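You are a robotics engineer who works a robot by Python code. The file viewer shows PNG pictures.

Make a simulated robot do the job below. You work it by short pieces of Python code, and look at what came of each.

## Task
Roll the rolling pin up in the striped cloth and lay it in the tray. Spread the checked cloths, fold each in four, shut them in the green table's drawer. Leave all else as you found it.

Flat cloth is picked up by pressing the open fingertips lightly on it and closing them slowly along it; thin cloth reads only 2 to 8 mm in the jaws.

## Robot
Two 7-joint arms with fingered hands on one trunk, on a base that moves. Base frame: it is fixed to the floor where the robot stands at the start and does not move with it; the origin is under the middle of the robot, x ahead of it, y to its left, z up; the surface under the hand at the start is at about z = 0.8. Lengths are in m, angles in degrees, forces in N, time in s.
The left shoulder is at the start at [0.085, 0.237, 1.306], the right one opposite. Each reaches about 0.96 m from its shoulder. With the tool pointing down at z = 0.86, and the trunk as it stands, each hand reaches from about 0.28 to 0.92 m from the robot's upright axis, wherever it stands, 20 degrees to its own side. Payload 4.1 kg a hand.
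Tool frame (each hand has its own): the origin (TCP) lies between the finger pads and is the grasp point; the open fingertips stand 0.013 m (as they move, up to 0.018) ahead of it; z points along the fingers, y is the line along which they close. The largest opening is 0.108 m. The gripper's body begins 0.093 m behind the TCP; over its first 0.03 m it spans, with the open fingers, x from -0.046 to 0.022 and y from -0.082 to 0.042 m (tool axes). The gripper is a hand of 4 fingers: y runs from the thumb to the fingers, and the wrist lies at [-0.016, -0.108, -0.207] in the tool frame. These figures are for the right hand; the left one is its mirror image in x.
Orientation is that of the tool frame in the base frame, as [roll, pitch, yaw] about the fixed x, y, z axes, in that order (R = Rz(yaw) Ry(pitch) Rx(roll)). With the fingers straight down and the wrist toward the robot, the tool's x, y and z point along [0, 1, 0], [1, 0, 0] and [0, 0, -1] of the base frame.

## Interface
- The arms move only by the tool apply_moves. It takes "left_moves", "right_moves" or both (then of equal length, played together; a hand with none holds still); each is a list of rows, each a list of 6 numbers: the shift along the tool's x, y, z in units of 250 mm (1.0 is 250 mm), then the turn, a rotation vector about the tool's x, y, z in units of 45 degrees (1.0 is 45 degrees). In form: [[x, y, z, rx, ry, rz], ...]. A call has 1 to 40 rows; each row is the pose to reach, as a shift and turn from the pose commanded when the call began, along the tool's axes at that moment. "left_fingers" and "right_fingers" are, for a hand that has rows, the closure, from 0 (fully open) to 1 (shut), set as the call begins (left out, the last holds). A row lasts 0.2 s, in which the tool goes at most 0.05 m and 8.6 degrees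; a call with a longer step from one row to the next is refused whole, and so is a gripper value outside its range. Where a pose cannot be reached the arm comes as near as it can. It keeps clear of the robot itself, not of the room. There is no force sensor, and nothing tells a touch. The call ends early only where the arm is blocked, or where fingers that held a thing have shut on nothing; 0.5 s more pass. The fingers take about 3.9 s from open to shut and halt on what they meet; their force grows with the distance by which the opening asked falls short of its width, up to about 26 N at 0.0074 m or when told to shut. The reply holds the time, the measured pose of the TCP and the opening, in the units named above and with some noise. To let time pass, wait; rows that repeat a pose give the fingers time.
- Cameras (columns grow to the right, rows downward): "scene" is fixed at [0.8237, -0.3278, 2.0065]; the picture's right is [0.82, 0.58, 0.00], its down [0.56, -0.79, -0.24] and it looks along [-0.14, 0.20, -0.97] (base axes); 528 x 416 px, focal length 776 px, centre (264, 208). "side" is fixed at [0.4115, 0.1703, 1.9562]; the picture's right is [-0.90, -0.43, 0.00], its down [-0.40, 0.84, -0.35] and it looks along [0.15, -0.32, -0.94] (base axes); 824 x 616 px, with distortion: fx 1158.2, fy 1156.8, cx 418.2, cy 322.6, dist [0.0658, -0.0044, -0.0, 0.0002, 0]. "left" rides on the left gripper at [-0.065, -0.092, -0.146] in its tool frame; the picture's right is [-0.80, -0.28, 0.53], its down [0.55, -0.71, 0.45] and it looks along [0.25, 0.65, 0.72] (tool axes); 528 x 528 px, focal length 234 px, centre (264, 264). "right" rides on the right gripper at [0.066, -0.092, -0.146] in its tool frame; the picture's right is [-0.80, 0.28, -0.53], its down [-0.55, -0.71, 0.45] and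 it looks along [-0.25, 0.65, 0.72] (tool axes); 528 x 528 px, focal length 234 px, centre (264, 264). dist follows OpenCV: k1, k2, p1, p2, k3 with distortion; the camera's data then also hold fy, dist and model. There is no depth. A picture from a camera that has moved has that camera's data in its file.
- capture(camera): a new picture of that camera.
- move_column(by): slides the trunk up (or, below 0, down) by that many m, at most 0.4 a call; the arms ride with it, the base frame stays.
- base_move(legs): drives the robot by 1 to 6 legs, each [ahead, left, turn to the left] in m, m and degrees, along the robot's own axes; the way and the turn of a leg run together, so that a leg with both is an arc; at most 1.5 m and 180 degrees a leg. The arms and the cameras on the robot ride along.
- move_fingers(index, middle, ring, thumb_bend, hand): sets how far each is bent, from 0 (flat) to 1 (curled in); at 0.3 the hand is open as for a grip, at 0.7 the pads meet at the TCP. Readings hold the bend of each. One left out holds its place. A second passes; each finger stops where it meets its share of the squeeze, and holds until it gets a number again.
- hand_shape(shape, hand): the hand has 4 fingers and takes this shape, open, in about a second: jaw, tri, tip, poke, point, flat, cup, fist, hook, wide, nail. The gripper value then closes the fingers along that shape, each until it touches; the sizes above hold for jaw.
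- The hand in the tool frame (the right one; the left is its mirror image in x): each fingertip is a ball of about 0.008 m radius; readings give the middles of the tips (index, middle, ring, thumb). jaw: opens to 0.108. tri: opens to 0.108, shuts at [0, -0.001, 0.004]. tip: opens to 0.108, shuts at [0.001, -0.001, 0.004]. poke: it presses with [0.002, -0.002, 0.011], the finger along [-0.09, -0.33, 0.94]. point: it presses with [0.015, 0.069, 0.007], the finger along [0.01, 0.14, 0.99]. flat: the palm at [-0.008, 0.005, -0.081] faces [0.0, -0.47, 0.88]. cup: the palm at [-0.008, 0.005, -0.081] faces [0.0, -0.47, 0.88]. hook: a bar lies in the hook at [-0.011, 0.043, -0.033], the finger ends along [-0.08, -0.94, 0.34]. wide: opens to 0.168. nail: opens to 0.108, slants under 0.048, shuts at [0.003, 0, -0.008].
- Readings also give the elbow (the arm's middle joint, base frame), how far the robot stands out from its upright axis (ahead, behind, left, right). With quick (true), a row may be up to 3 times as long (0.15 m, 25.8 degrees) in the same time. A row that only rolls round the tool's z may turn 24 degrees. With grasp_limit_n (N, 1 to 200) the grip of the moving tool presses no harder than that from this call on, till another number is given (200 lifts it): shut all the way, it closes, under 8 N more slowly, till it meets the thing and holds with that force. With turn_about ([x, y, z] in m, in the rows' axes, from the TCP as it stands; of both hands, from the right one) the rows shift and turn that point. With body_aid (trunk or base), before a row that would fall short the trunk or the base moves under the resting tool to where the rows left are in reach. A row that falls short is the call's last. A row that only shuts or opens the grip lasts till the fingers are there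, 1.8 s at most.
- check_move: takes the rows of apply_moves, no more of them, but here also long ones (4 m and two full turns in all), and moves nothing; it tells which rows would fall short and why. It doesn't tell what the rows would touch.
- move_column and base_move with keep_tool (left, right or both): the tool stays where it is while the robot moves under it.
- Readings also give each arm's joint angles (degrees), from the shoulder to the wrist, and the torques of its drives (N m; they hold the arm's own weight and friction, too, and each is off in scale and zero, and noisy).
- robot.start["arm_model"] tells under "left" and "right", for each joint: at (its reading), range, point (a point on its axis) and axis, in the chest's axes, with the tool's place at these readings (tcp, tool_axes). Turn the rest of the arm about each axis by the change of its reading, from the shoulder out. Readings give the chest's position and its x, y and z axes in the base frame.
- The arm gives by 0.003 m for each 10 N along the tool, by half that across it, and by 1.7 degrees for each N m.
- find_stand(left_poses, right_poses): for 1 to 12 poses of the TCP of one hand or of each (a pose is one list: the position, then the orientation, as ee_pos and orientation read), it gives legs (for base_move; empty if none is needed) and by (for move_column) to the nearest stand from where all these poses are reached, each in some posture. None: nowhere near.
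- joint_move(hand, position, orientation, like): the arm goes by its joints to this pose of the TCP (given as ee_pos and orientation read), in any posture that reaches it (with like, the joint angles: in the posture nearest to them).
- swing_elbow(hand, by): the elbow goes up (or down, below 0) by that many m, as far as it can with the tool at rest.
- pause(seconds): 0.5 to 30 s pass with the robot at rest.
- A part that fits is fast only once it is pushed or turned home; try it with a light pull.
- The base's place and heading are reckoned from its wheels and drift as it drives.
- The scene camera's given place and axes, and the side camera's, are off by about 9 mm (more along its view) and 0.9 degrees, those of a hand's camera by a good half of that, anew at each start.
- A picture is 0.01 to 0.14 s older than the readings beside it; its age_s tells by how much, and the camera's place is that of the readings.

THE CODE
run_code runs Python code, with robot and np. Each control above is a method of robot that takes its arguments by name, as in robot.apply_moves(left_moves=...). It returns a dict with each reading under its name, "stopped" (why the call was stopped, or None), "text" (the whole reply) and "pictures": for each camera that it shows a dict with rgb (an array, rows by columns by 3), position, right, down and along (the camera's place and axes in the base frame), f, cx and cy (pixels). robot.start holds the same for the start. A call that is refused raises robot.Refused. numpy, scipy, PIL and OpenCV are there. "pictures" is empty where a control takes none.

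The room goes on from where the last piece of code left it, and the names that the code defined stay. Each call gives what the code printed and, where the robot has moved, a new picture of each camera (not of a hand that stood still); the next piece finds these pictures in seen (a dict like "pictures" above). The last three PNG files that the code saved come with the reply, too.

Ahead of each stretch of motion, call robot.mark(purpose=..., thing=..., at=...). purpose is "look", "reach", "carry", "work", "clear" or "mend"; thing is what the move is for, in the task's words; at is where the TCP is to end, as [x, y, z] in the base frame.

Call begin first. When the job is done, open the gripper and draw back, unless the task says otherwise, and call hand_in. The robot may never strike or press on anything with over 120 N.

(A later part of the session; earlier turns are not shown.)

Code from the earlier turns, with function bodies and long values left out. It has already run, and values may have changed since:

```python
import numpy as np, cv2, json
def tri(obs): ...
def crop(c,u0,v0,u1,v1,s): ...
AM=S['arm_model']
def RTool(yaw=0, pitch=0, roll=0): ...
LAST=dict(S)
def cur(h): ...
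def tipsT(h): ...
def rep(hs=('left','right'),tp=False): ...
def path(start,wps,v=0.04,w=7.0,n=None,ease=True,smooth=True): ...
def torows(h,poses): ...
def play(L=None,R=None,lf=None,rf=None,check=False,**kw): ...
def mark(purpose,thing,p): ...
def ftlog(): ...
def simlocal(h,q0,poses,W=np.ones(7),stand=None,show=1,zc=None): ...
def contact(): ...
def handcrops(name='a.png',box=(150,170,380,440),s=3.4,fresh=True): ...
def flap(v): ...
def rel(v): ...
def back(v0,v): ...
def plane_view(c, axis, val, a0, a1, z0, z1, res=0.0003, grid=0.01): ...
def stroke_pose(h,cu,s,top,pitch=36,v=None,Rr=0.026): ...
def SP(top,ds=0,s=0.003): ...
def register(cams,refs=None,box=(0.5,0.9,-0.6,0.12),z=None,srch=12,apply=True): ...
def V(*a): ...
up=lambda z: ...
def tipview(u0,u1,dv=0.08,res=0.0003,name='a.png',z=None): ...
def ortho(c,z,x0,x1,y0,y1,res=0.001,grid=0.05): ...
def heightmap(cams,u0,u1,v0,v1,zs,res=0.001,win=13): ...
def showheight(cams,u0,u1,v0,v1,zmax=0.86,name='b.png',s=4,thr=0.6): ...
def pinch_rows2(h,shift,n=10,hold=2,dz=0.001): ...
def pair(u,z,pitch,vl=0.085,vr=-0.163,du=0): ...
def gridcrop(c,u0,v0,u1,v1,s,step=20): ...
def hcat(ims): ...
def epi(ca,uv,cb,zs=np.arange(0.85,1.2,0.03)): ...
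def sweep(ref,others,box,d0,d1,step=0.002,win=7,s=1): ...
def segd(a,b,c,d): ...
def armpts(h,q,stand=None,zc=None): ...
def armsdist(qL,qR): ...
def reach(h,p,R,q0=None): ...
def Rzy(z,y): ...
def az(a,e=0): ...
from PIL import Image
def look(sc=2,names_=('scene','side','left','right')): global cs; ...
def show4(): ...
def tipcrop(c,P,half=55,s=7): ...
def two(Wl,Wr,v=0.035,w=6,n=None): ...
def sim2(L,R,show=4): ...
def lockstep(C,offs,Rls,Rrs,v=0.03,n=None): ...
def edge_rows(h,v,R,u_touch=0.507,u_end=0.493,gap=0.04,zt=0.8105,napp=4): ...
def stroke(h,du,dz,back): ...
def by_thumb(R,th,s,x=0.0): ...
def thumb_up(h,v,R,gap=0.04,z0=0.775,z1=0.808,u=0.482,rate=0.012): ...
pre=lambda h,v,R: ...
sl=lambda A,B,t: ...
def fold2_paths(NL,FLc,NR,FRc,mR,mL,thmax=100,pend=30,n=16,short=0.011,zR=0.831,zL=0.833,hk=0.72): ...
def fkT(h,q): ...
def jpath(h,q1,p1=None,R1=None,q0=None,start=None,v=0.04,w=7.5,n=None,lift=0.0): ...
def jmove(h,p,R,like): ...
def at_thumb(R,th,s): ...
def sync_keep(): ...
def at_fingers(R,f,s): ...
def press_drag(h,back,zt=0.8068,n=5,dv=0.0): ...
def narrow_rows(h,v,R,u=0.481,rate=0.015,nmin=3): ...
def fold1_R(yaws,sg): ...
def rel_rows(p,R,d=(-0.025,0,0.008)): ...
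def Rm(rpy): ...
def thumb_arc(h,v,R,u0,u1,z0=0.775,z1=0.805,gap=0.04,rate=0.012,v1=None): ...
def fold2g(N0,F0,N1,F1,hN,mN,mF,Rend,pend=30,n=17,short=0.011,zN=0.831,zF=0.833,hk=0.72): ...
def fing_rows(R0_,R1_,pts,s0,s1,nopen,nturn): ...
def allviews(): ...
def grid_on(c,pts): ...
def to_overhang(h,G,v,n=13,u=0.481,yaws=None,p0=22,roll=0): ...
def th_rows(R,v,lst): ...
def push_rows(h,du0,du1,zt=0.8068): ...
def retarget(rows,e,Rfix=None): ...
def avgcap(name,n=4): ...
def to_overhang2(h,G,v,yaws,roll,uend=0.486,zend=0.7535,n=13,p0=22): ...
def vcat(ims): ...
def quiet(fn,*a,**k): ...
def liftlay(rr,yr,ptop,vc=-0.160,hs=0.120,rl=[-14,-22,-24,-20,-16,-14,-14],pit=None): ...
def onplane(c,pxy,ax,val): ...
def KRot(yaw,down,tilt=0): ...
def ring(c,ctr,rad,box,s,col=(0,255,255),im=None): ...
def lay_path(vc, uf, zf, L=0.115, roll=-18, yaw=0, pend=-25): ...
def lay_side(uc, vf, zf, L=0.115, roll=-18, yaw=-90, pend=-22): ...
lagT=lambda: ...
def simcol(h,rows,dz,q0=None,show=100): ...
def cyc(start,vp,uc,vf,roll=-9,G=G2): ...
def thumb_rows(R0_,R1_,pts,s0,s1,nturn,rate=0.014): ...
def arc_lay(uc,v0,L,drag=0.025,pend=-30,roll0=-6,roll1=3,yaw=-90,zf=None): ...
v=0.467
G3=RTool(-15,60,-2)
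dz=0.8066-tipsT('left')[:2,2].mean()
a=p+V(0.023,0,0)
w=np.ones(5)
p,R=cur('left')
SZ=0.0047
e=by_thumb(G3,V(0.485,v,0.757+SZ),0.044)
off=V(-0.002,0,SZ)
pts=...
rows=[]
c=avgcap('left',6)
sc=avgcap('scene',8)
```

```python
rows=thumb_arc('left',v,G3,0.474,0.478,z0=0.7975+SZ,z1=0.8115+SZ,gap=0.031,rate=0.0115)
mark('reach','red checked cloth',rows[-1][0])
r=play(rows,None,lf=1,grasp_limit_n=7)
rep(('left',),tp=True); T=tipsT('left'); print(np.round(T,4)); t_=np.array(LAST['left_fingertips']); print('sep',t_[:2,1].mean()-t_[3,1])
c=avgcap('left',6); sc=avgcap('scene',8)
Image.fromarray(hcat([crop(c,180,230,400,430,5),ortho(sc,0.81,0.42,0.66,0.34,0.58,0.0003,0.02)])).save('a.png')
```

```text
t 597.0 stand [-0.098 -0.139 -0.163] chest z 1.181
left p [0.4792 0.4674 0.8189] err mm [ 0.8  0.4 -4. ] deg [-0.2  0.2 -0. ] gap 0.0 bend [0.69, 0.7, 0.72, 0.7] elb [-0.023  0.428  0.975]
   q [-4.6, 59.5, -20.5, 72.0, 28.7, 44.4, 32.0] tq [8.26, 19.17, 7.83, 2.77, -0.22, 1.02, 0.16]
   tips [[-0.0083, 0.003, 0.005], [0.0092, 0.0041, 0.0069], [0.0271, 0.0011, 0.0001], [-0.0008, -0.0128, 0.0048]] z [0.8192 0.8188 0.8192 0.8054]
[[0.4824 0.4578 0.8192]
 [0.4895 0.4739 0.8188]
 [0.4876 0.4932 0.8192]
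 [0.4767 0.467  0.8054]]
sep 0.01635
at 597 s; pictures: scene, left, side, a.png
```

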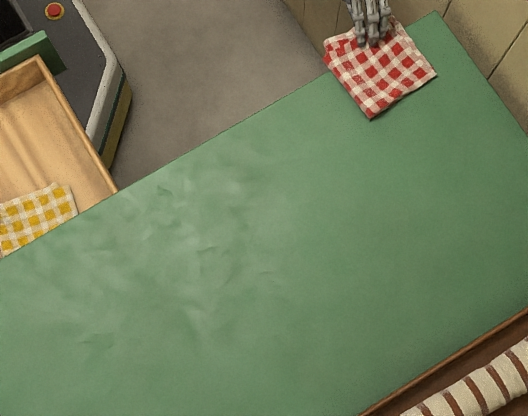

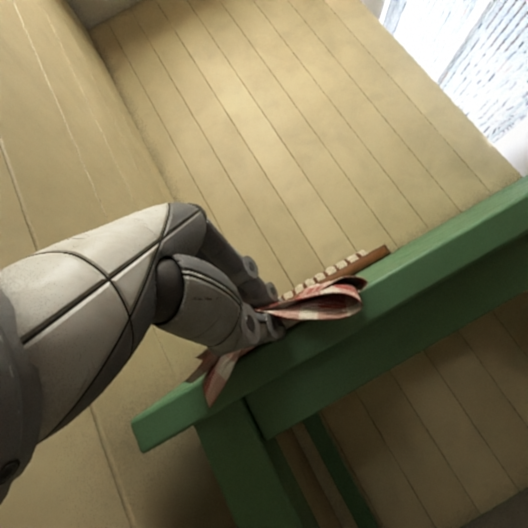

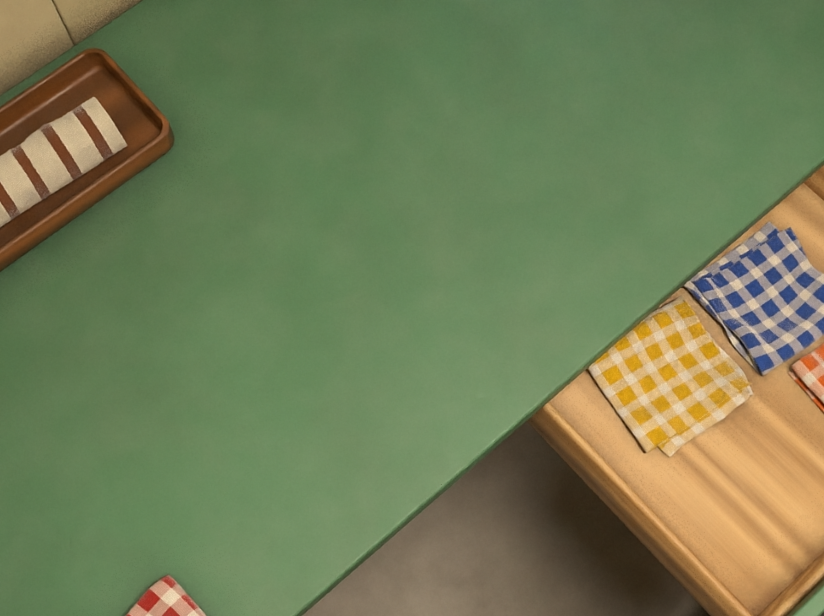

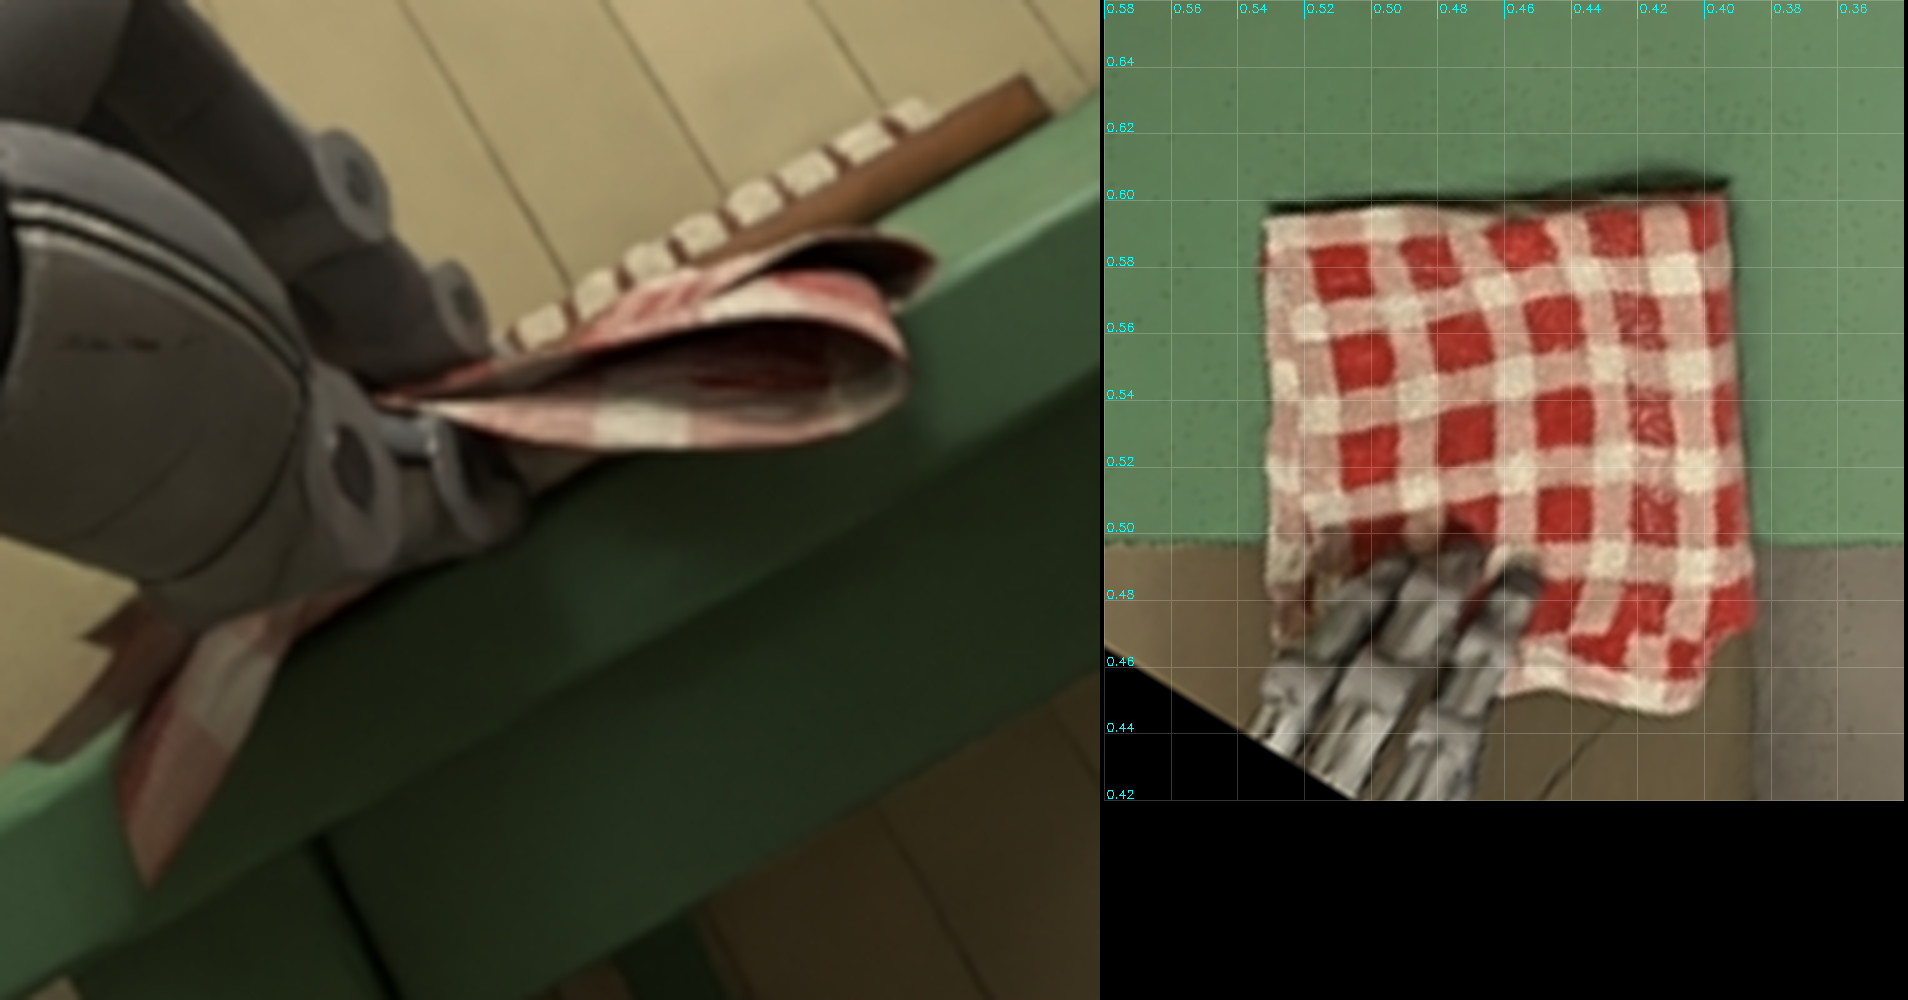

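```python
rows=path(cur('left'),[(V(0.488,v,0.867),RTool(-13,50,-4))],v=0.016,w=4)
mark('carry','red checked cloth',rows[-1][0])
r=play(rows,None,lf=1,grasp_limit_n=12)
rep(('left',),tp=True); t_=np.array(LAST['left_fingertips']); print('sep',t_[:2,1].mean()-t_[3,1])
c=avgcap('left',6); sc=avgcap('scene',8)
Image.fromarray(hcat([crop(c,170,230,420,480,4),ortho(sc,0.83,0.42,0.66,0.34,0.58,0.0003,0.02)])).save('a.png')
```

```text
t 598.5 stand [-0.098 -0.139 -0.163] chest z 1.181
left p [0.4887 0.4681 0.8627] err mm [ 0.7  1.1 -4.3] deg [-0.4  0.1 -0.2] gap 0.0 bend [0.7, 0.7, 0.72, 0.7] elb [-0.031  0.457  1.031]
   q [-7.3, 68.8, -18.3, 82.9, 29.5, 29.8, 38.6] tq [8.48, 20.48, 8.78, 2.2, -0.28, 1.24, 0.1]
   tips [[-0.0081, 0.0021, 0.0036], [0.0097, 0.0038, 0.0054], [0.0271, 0.0011, 0.0001], [-0.0008, -0.0128, 0.0048]] z [0.8624 0.8616 0.8621 0.8499]
sep 0.01575
at 599 s; pictures: scene, left, side, a.png
```

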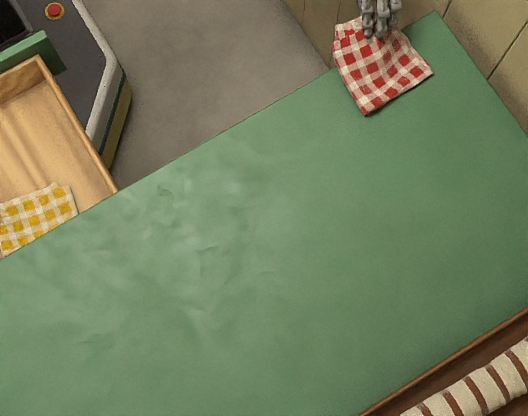

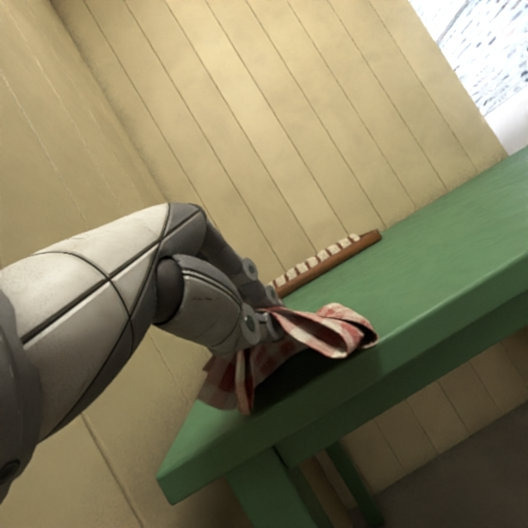

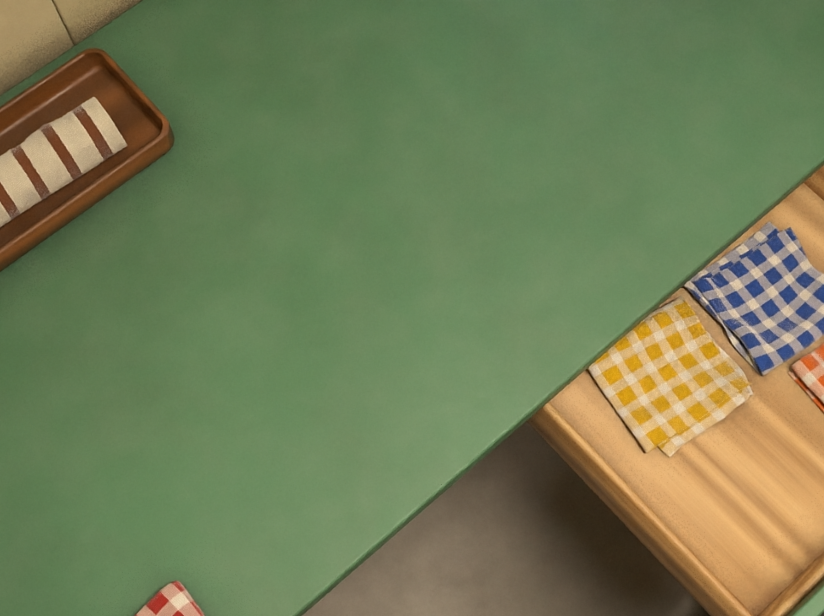

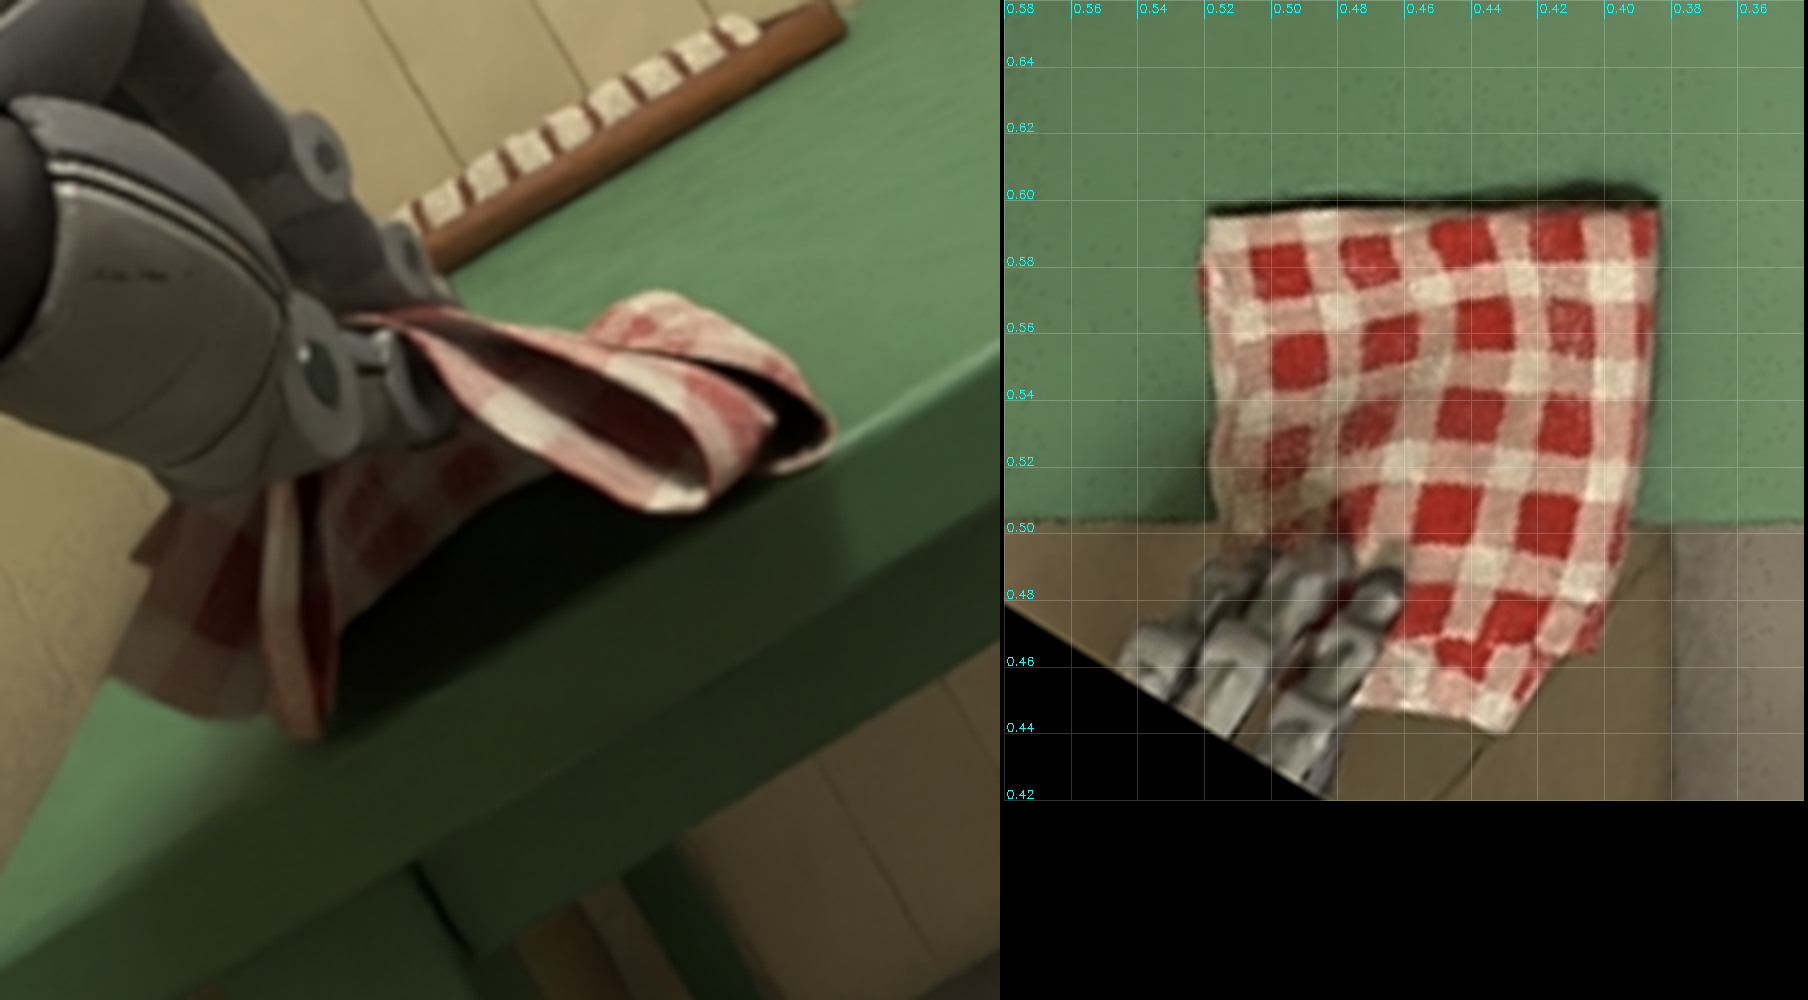

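```python
uc=0.266; v0=-0.10
Wc=[(V(0.498,v-0.02,0.928),RTool(-12,34,-7)),(V(0.475,v-0.1,0.953),RTool(-20,20,-8)),(V(0.42,0.10,0.94),RTool(-52,6,-8)),(V(uc+0.02,-0.07,0.885),RTool(-84,-1,-6)),(V(uc,v0,0.80),RTool(-90,-4,-6))]
Lc=path(cur('left'),Wc,v=0.034,w=6)
Ll=path(Lc[-1],arc_lay(uc,-0.085,L=0.12,drag=0.012,pend=-30,roll0=-6,roll1=4),v=0.02,w=5)
print(len(Lc),len(Ll)); sim2(Lc+Ll,None,show=3)
r=robot.check_move(left_moves=torows('left',(Lc+Ll)[:40])); print(r['text'][:800])
```

```text
25 12
0 [0.492 0.466 0.882] err 0.000 [ -7  73 -19  85  30  26  42] elb [-0.03   0.464  1.055]
3 [0.495 0.432 0.938] err 0.000 [  1  93 -33  96  31  17  59] elb [0.001 0.483 1.186]
6 [0.469 0.339 0.953] err 0.000 [ 30 102 -63 104   7  16  86] elb [0.026 0.475 1.25 ]
9 [0.452 0.242 0.95 ] err 0.000 [ 51  99 -81 108 -23  19 112] elb [0.06  0.47  1.251]
12 [0.433 0.144 0.944] err 0.000 [ 68  91 -92 110 -45  23 133] elb [0.118 0.454 1.251]
15 [0.395 0.054 0.934] err 0.000 [ 78  82 -99 115 -58  25 145] elb [0.18  0.425 1.254]
18 [ 0.332 -0.019  0.914] err 0.000 [  86   72 -105  121  -71   23  157] elb [0.238 0.383 1.262]
21 [ 0.278 -0.081  0.867] err 0.000 [  89   56 -110  121  -83   21  167] elb [0.31  0.304 1.251]
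24 [ 0.266 -0.1    0.8  ] err 0.000 [  86   46 -114  116  -92   19  171] elb [0.34  0.256 1.211]
27 [ 0.266 -0.101  0.77 ] err 0.004 [  80   44 -109  113 -100   25  172] elb [0.342 0.252 1.175]
30 [ 0.266 -0.157  0.756] err 0.005 [  60   34  -81  109 -114   58  172] elb [0.318 0.226 1.039]
33 [ 0.266 -0.199  0.717] err 0.001 [  49   19  -70  100 -128   80  172] elb [0.284 0.151 0.95 ]
36 [ 0.266 -0.213  0.678] err 0.000 [  48   12  -73   92 -134   83  172] elb [0.275 0.109 0.934]
min arm dist 0.179
every row is in reach
left fingertips at the last pose, as now bent (base frame): [[0.152, -0.304, 0.672], [0.168, -0.312, 0.67], [0.183, -0.319, 0.678], [0.164, -0.295, 0.678]]
at 599 s; pictures: scene, side
```

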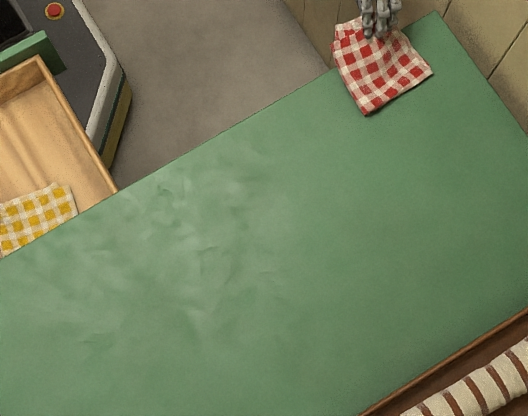

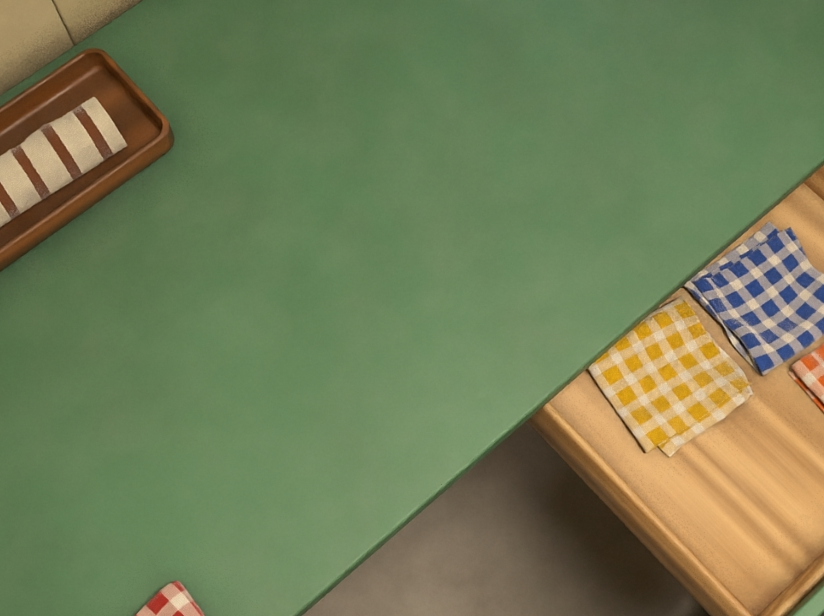

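```python
res=[]
import itertools
for y1,r1,y2,p2,r2 in itertools.product((-12,-20),(-7,0,6),(-20,-32,-42),(20,28),(-8,-2,4,10)):
    Wc=[(V(0.498,v-0.02,0.928),RTool(y1,34,r1)),(V(0.47,v-0.11,0.95),RTool(y2,p2,r2)),(V(0.41,0.10,0.935),RTool(-58,8,(r2-6)/2)),(V(uc+0.02,-0.07,0.885),RTool(-84,-1,-6)),(V(uc,v0,0.80),RTool(-90,-4,-6))]
    Lc=path(cur('left'),Wc,v=0.04,w=7)
    o=simlocal('left',LAST['left_joint angles'],Lc,show=0); Q=np.array([a[0] for a in o])
    res.append((np.abs(np.diff(Q,axis=0)).sum(),np.abs(np.diff(Q,axis=0)).max(),(y1,r1,y2,p2,r2),np.round(Q[-1])))
res.sort(key=lambda a:a[0])
for a in res[:25]: print(round(a[0]),round(a[1]),a[2],a[3])
```

```text
480 11 (-12, 0, -20, 20, 10) [ 47.  49. -75. 137.  58. -58.   7.]
481 12 (-12, 6, -20, 20, 10) [ 45.  48. -73. 137.  59. -60.   6.]
482 30 (-20, 6, -32, 20, 10) [  90.   46. -129.  131.   18.  -16.   59.]
488 11 (-20, 6, -20, 20, 10) [ 47.  49. -75. 137.  58. -58.   7.]
493 14 (-12, 6, -20, 28, 10) [ 48.  49. -76. 137.  58. -57.   7.]
499 15 (-12, 0, -20, 20, 4) [ 51.  50. -80. 137.  57. -54.   9.]
501 32 (-12, 0, -32, 20, 10) [  91.   45. -132.  130.   12.  -14.   66.]
504 31 (-20, 6, -32, 28, 10) [  81.   49. -117.  135.   39.  -26.   36.]
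505 15 (-12, 0, -20, 28, 10) [ 50.  50. -78. 137.  58. -55.   9.]
507 27 (-12, 0, -32, 28, 10) [  80.   50. -116.  135.   40.  -27.   35.]
507 15 (-20, 6, -20, 20, 4) [ 52.  50. -81. 137.  57. -53.  10.]
509 27 (-12, 6, -32, 28, 10) [  75.   51. -109.  136.   46.  -32.   28.]
510 30 (-12, 6, -32, 20, 10) [  81.   49. -117.  135.   38.  -26.   36.]
511 13 (-12, 6, -20, 20, 4) [ 48.  49. -76. 137.  58. -58.   7.]
511 16 (-20, 6, -20, 28, 10) [ 50.  50. -79. 137.  58. -55.   9.]
515 28 (-20, 0, -32, 20, 10) [  94.   42. -135.  127.   -5.  -10.   84.]
519 11 (-12, -7, -20, 20, 10) [ 48.  49. -77. 137.  58. -57.   8.]
519 18 (-12, 6, -20, 28, 4) [ 54.  51. -83. 137.  57. -51.  11.]
520 13 (-20, 0, -20, 20, 10) [ 48.  49. -77. 137.  58. -57.   8.]
521 17 (-12, -7, -20, 20, 4) [ 55.  51. -84. 137.  56. -51.  12.]
525 22 (-12, 0, -20, 28, 4) [ 58.  51. -88. 137.  55. -48.  14.]
526 29 (-12, -7, -32, 28, 10) [  86.   48. -124.  134.   30.  -21.   46.]
528 17 (-20, 0, -20, 20, 4) [ 55.  51. -85. 137.  56. -50.  12.]
530 23 (-20, 6, -20, 28, 4) [ 59.  51. -90. 137.  55. -47.  14.]
535 32 (-20, 0, -32, 28, 10) [  83.   49. -120.  134.   34.  -23.   41.]
at 599 s; pictures: none, as the robot has not moved
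```

```python
print(AM['left']['range'])
Wc=[(V(0.498,v-0.02,0.928),RTool(-12,34,0)),(V(0.47,v-0.11,0.95),RTool(-20,20,8)),(V(0.41,0.10,0.935),RTool(-58,8,1)),(V(uc+0.02,-0.07,0.885),RTool(-84,-1,-6)),(V(uc,v0,0.80),RTool(-90,-4,-6))]
Lc=path(cur('left'),Wc,v=0.034,w=6)
Ll=path(Lc[-1],arc_lay(uc,-0.085,L=0.12,drag=0.012,pend=-30,roll0=-6,roll1=4),v=0.02,w=5)
print(len(Lc),len(Ll)); sim2(Lc+Ll,None,show=2)
r=robot.check_move(left_moves=torows('left',(Lc+Ll)[:40])); print(r['text'][:800])
```

```text
[[-66.0, 170.0], [-23.0, 147.0], [-147.0, 147.0], [2.0, 144.0], [-164.0, 164.0], [-115.0, 115.0], [-172.0, 172.0]]
25 12
0 [0.493 0.466 0.882] err 0.000 [ -8  72 -17  86  30  24  40] elb [-0.033  0.462  1.05 ]
2 [0.498 0.451 0.924] err 0.000 [-10  81 -14  97  31   7  46] elb [-0.031  0.479  1.113]
4 [0.485 0.404 0.944] err 0.000 [-11  90 -14 109  30  -5  49] elb [-0.025  0.484  1.169]
6 [0.466 0.342 0.95 ] err 0.000 [ -6  96 -20 119  31 -14  50] elb [-0.011  0.483  1.208]
8 [0.452 0.278 0.948] err 0.000 [ 10  99 -36 126  41 -14  40] elb [0.013 0.479 1.23 ]
10 [0.44  0.213 0.945] err 0.000 [ 27  97 -48 132  56 -20  24] elb [0.041 0.477 1.225]
12 [0.426 0.149 0.94 ] err 0.000 [ 37  91 -53 135  68 -28  13] elb [0.077 0.471 1.205]
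14 [0.405 0.088 0.934] err 0.000 [ 44  84 -55 137  74 -36   7] elb [0.118 0.459 1.18 ]
16 [0.37  0.033 0.925] err 0.000 [ 47  77 -58 141  72 -43   9] elb [0.154 0.442 1.154]
18 [ 0.33  -0.017  0.912] err 0.003 [ 49  70 -61 144  69 -50  12] elb [0.19  0.418 1.125]
20 [ 0.29  -0.064  0.89 ] err 0.006 [ 52  60 -66 144  68 -55  12] elb [0.23  0.38  1.092]
22 [ 0.271 -0.092  0.836] err 0.000 [ 49  52 -72 141  61 -58  10] elb [0.246 0.345 1.047]
24 [ 0.266 -0.1    0.8  ] err 0.000 [ 47  49 -75 137  58 -58   7] elb [0.244 0.331 1.024]
26 [ 0.266 -0.085  0.774] err 0.000 [ 45  50 -77 135  57 -55   4] elb [0.229 0.342 1.016]
28 [ 0.266 -0.121  0.768] err 0.000 [ 47  42 -79 133  52 -63  10] elb [0.255 0.296 0.996]
30 [ 0.266 -0.157  0.756] err 0.000 [ 50  33 -82 129  48 -69  14] elb [0.277 0.242 0.981]
32 [ 0.266 -0.187  0.732] err 0.000 [ 52  25 -86 122  46 -75  17] elb [0.291 0.186 0.97 ]
34 [ 0.266 -0.207  0.699] err 0.000 [ 53  17 -90 114  44 -79  18] elb [0.294 0.137 0.96 ]
36 [ 0.266 -0.213  0.678] err 0.000 [ 53  14 -92 109  44 -80  18] elb [0.291 0.115 0.954]
min arm dist 0.179
every row is in reach
left fingertips at the last pose, as now bent (base frame): [[0.152, -0.304, 0.672], [0.168, -0.312, 0.67], [0.183, -0.319, 0.678], [0.164, -0.295, 0.678]]
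at 599 s; pictures: scene, side
```

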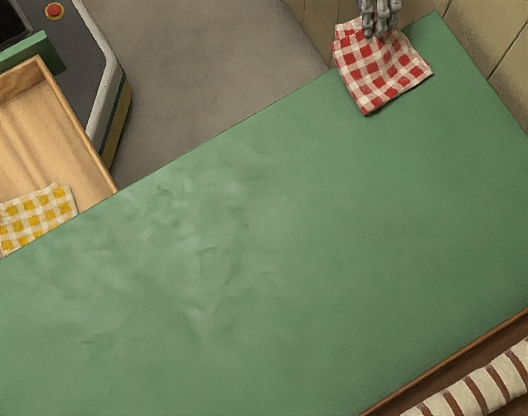

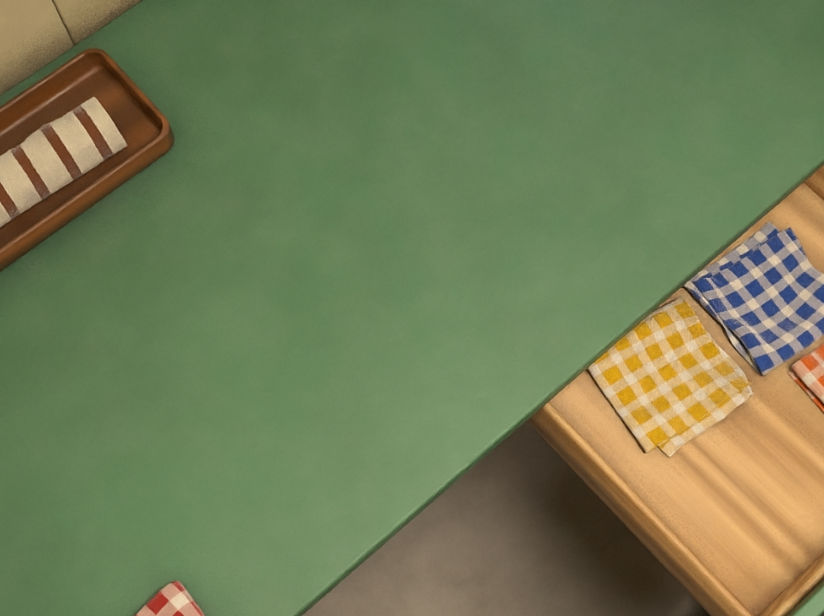

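```python
Wc=[(V(0.498,v-0.02,0.928),RTool(-12,34,0)),(V(0.47,v-0.11,0.95),RTool(-20,20,8)),(V(0.425,0.10,0.935),RTool(-58,8,1)),(V(0.325,-0.085,0.885),RTool(-84,-1,-6)),(V(0.276,-0.103,0.835),RTool(-89,-3,-6)),(V(0.27,-0.103,0.80),RTool(-90,-4,-6))]
Lc=path(cur('left'),Wc,v=0.034,w=6)
o=simlocal('left',LAST['left_joint angles'],Lc,show=0); print(len(Lc),np.round(np.max([a[0] for a in o],0)),np.round(o[-1][0]))
if max(a[0][3] for a in o)<142.5 and o[-1][0][5]<0:
    mark('carry','red checked cloth',Lc[-1][0])
    r=play(Lc,None)
    rep(tp=True); t_=np.array(LAST['left_fingertips']); print('sep',t_[:2,1].mean()-t_[3,1])
    c=avgcap('left',5); sc=avgcap('scene',6)
    Image.fromarray(hcat([crop(c,150,200,450,500,3),crop(sc,0,30,160,260,4)])).save('a.png')
```

```text
25 [ 56.  99. -14. 139.  76.  24.  50.] [ 49.  49. -77. 137.  59. -57.   7.]
t 604.1 stand [-0.098 -0.138 -0.163] chest z 1.181
left p [ 0.2705 -0.1024  0.7978] err mm [ 0.5  0.6 -2.2] deg [-0.2 -0.1 -0.2] gap 0.0 bend [0.7, 0.7, 0.72, 0.7] elb [0.248 0.33  1.017]
   q [47.1, 47.6, -75.3, 136.7, 57.8, -58.4, 6.8] tq [16.91, 6.12, 7.49, 5.68, -1.14, 0.83, 0.13]
   tips [[-0.0081, 0.0021, 0.0036], [0.0097, 0.0038, 0.0054], [0.0271, 0.0011, 0.0001], [-0.0008, -0.0128, 0.0048]] z [0.7949 0.7912 0.7948 0.794 ]
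right p [ 0.14   -0.2562  0.7005] err mm [-0.2  0.7  0.3] deg [ 0.1 -0.2  0.1] gap 0.011 bend [0.62, 0.7, 0.7, 0.65] elb [-0.312 -0.476  0.935]
   q [-48.8, 23.3, -33.8, 108.9, -35.6, 29.8, -60.9] tq [-7.56, 2.16, -1.36, 5.83, -0.66, 1.38, 0.21]
   tips [[0.0098, 0.0178, 0.0036], [-0.0116, 0.0087, 0.0034], [-0.0271, 0.0064, -0.0001], [0.0015, -0.0111, 0.0025]] z [0.6903 0.7114 0.7273 0.6986]
sep 0.01575
at 605 s; pictures: scene, left, side, a.png
```

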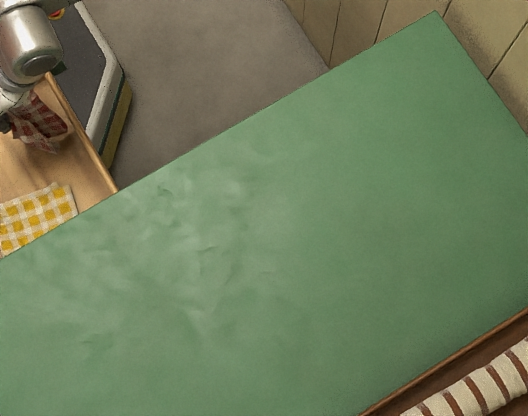

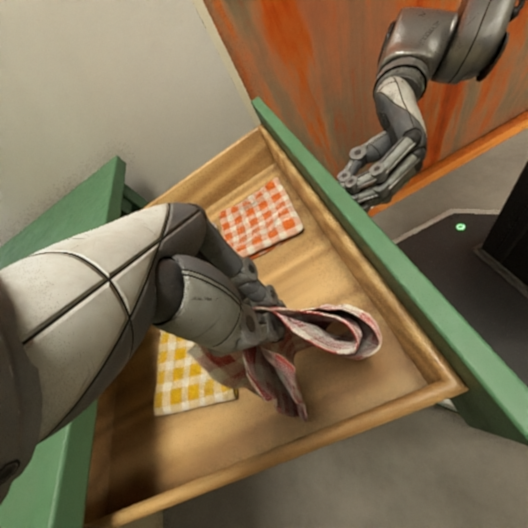

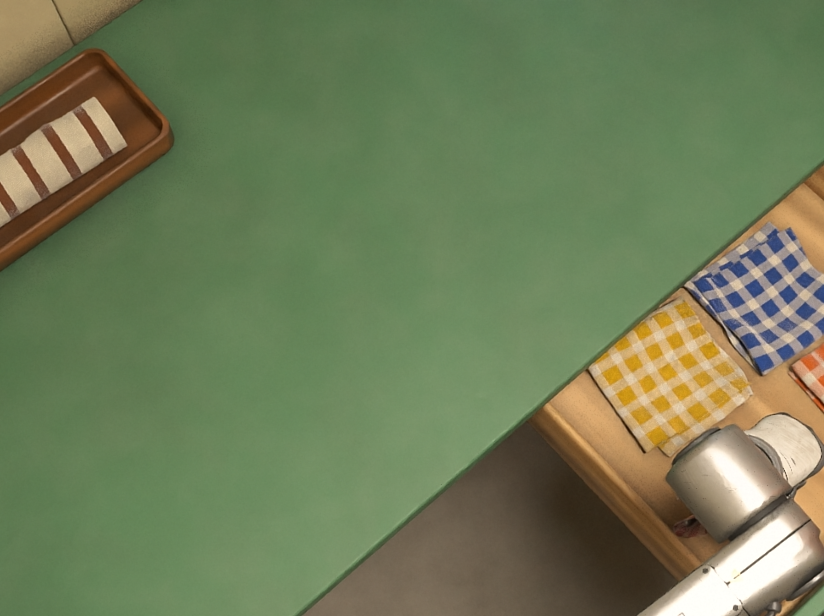

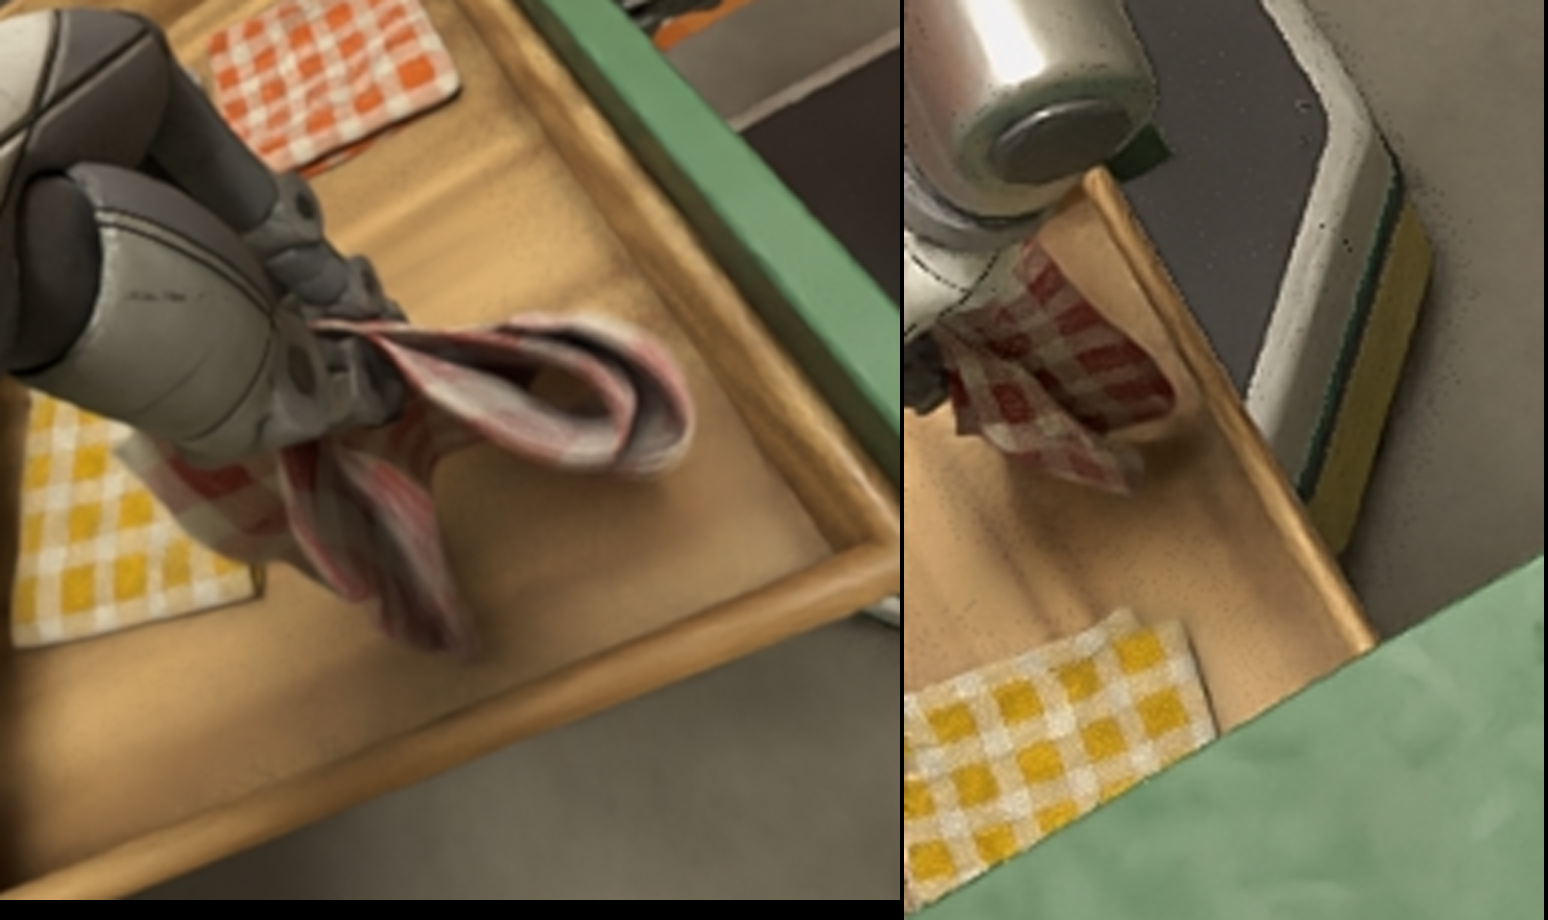

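```python
c=avgcap('left',6); sc=avgcap('scene',8)
print(np.round(c['position'],3))
Image.fromarray(hcat([crop(c,180,280,400,440,5),crop(sc,0,80,90,170,9)])).save('a.png')
Image.fromarray(hcat([ortho(c,0.675,0.16,0.40,-0.2,0.0,0.0003,0.02),ortho(sc,0.675,0.16,0.40,-0.2,0.0,0.0003,0.02)])).save('b.png')
print(tri([(c,(306.7,418.3)),(sc,(56.5,152.5))]))
```

```text
[ 0.218 -0.021  0.957]
(array([ 0.3158, -0.0589,  0.6424]), [array([ -7.9, -19.3]), array([10.1, -5.8])])
at 605 s; pictures: a.png, b.png
```

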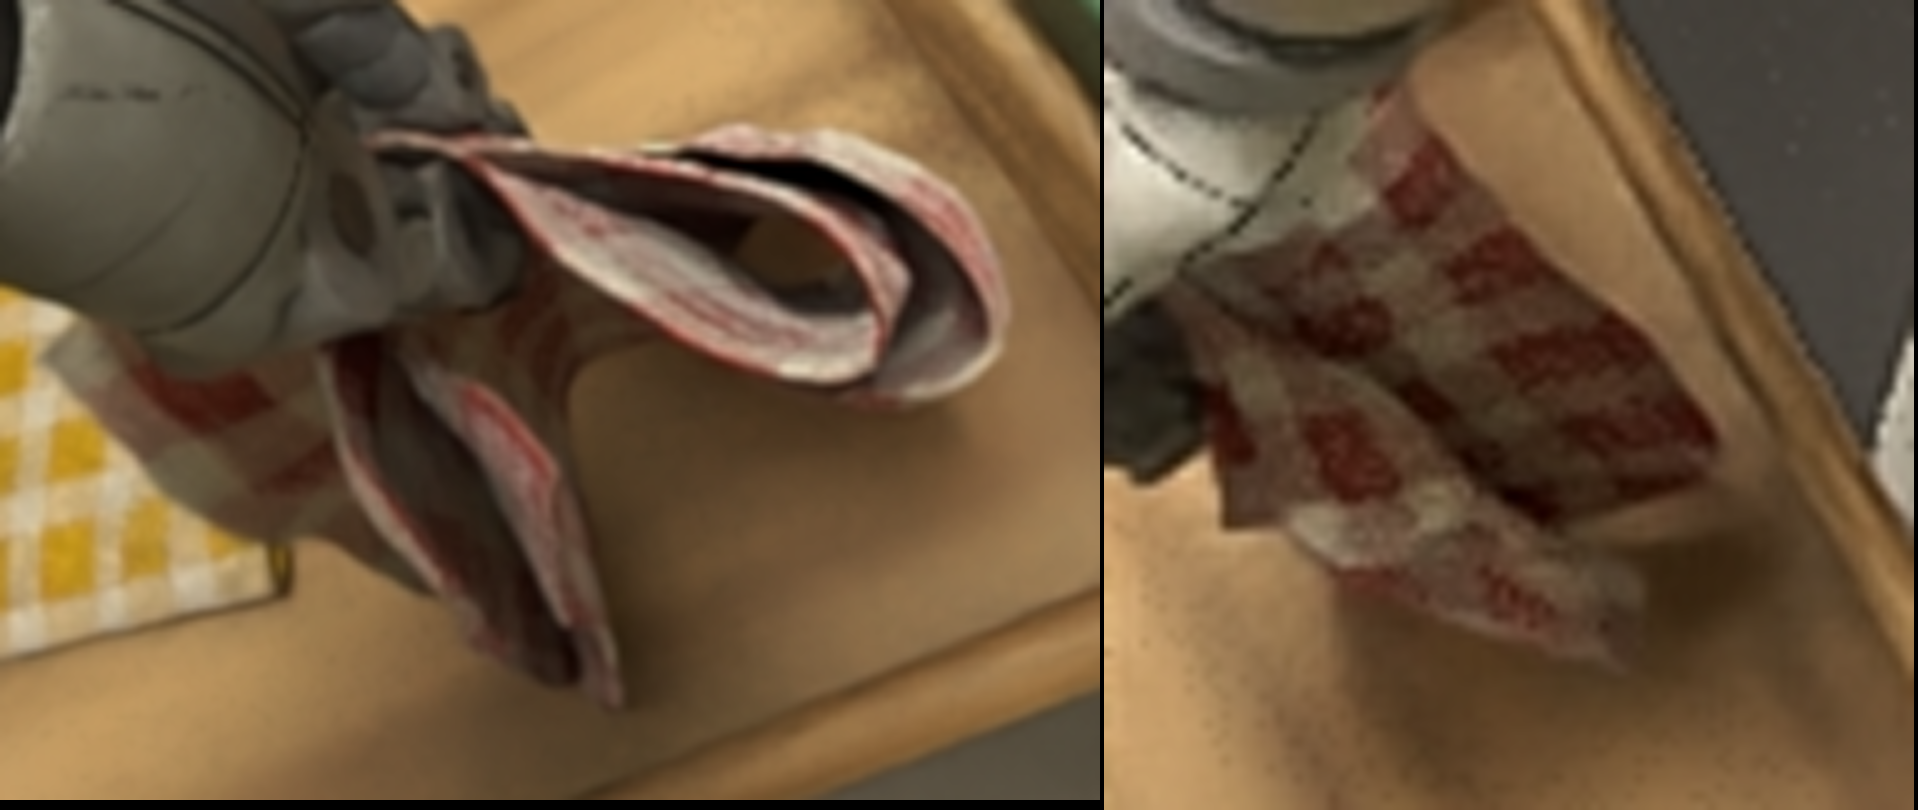

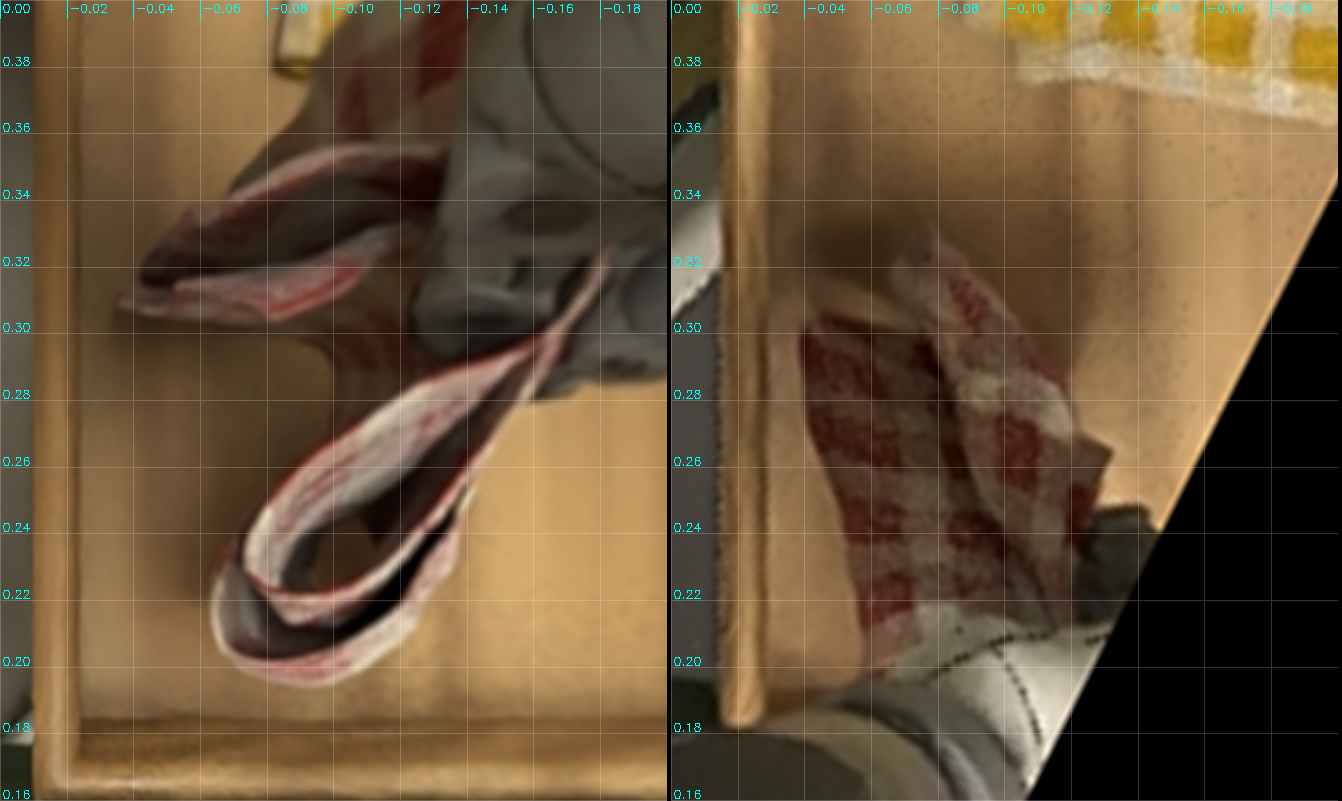

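```python
W1=[(V(0.262,-0.093,0.777),RTool(-98,-4,-6)),(V(0.262,-0.131,0.769),RTool(-98,-9,-4)),(V(0.266,-0.172,0.7495),RTool(-95,-16,-1.5))]
L1=path(cur('left'),W1,v=0.017,w=5)
o=simlocal('left',LAST['left_joint angles'],L1,show=3)
mark('carry','red checked cloth',L1[-1][0])
r=play(L1,None)
rep(('left',))
c=avgcap('left',5); sc=avgcap('scene',6)
Image.fromarray(hcat([crop(c,170,240,430,480,4),crop(sc,0,60,120,200,7)])).save('a.png')
Image.fromarray(ortho(c,0.66,0.16,0.40,-0.28,0.0,0.0003,0.02)).save('b.png')
```

```text
0 [ 0.268 -0.098  0.794] err 0.000 [ 47  49 -76 136  60 -57   4] elb [0.244 0.331 1.023]
3 [ 0.262 -0.114  0.772] err 0.000 [ 49  44 -79 133  59 -60   0] elb [0.262 0.301 1.012]
6 [ 0.264 -0.157  0.758] err 0.000 [ 51  34 -82 129  52 -68   9] elb [0.285 0.24  0.991]
8 [ 0.266 -0.172  0.75 ] err 0.000 [ 52  30 -84 126  50 -71  11] elb [0.291 0.216 0.984]
t 607.9 stand [-0.098 -0.138 -0.163] chest z 1.181
left p [ 0.2662 -0.172   0.7482] err mm [ 0.2 -0.  -1.3] deg [-0.1  0.1 -0.2] gap 0.0 bend [0.7, 0.7, 0.72, 0.7] elb [0.292 0.216 0.98 ]
   q [51.9, 29.0, -83.8, 125.8, 49.8, -71.1, 11.4] tq [17.91, 2.41, 7.53, 5.8, -1.16, 0.63, 0.08]
at 608 s; pictures: scene, left, side, a.png, b.png
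```

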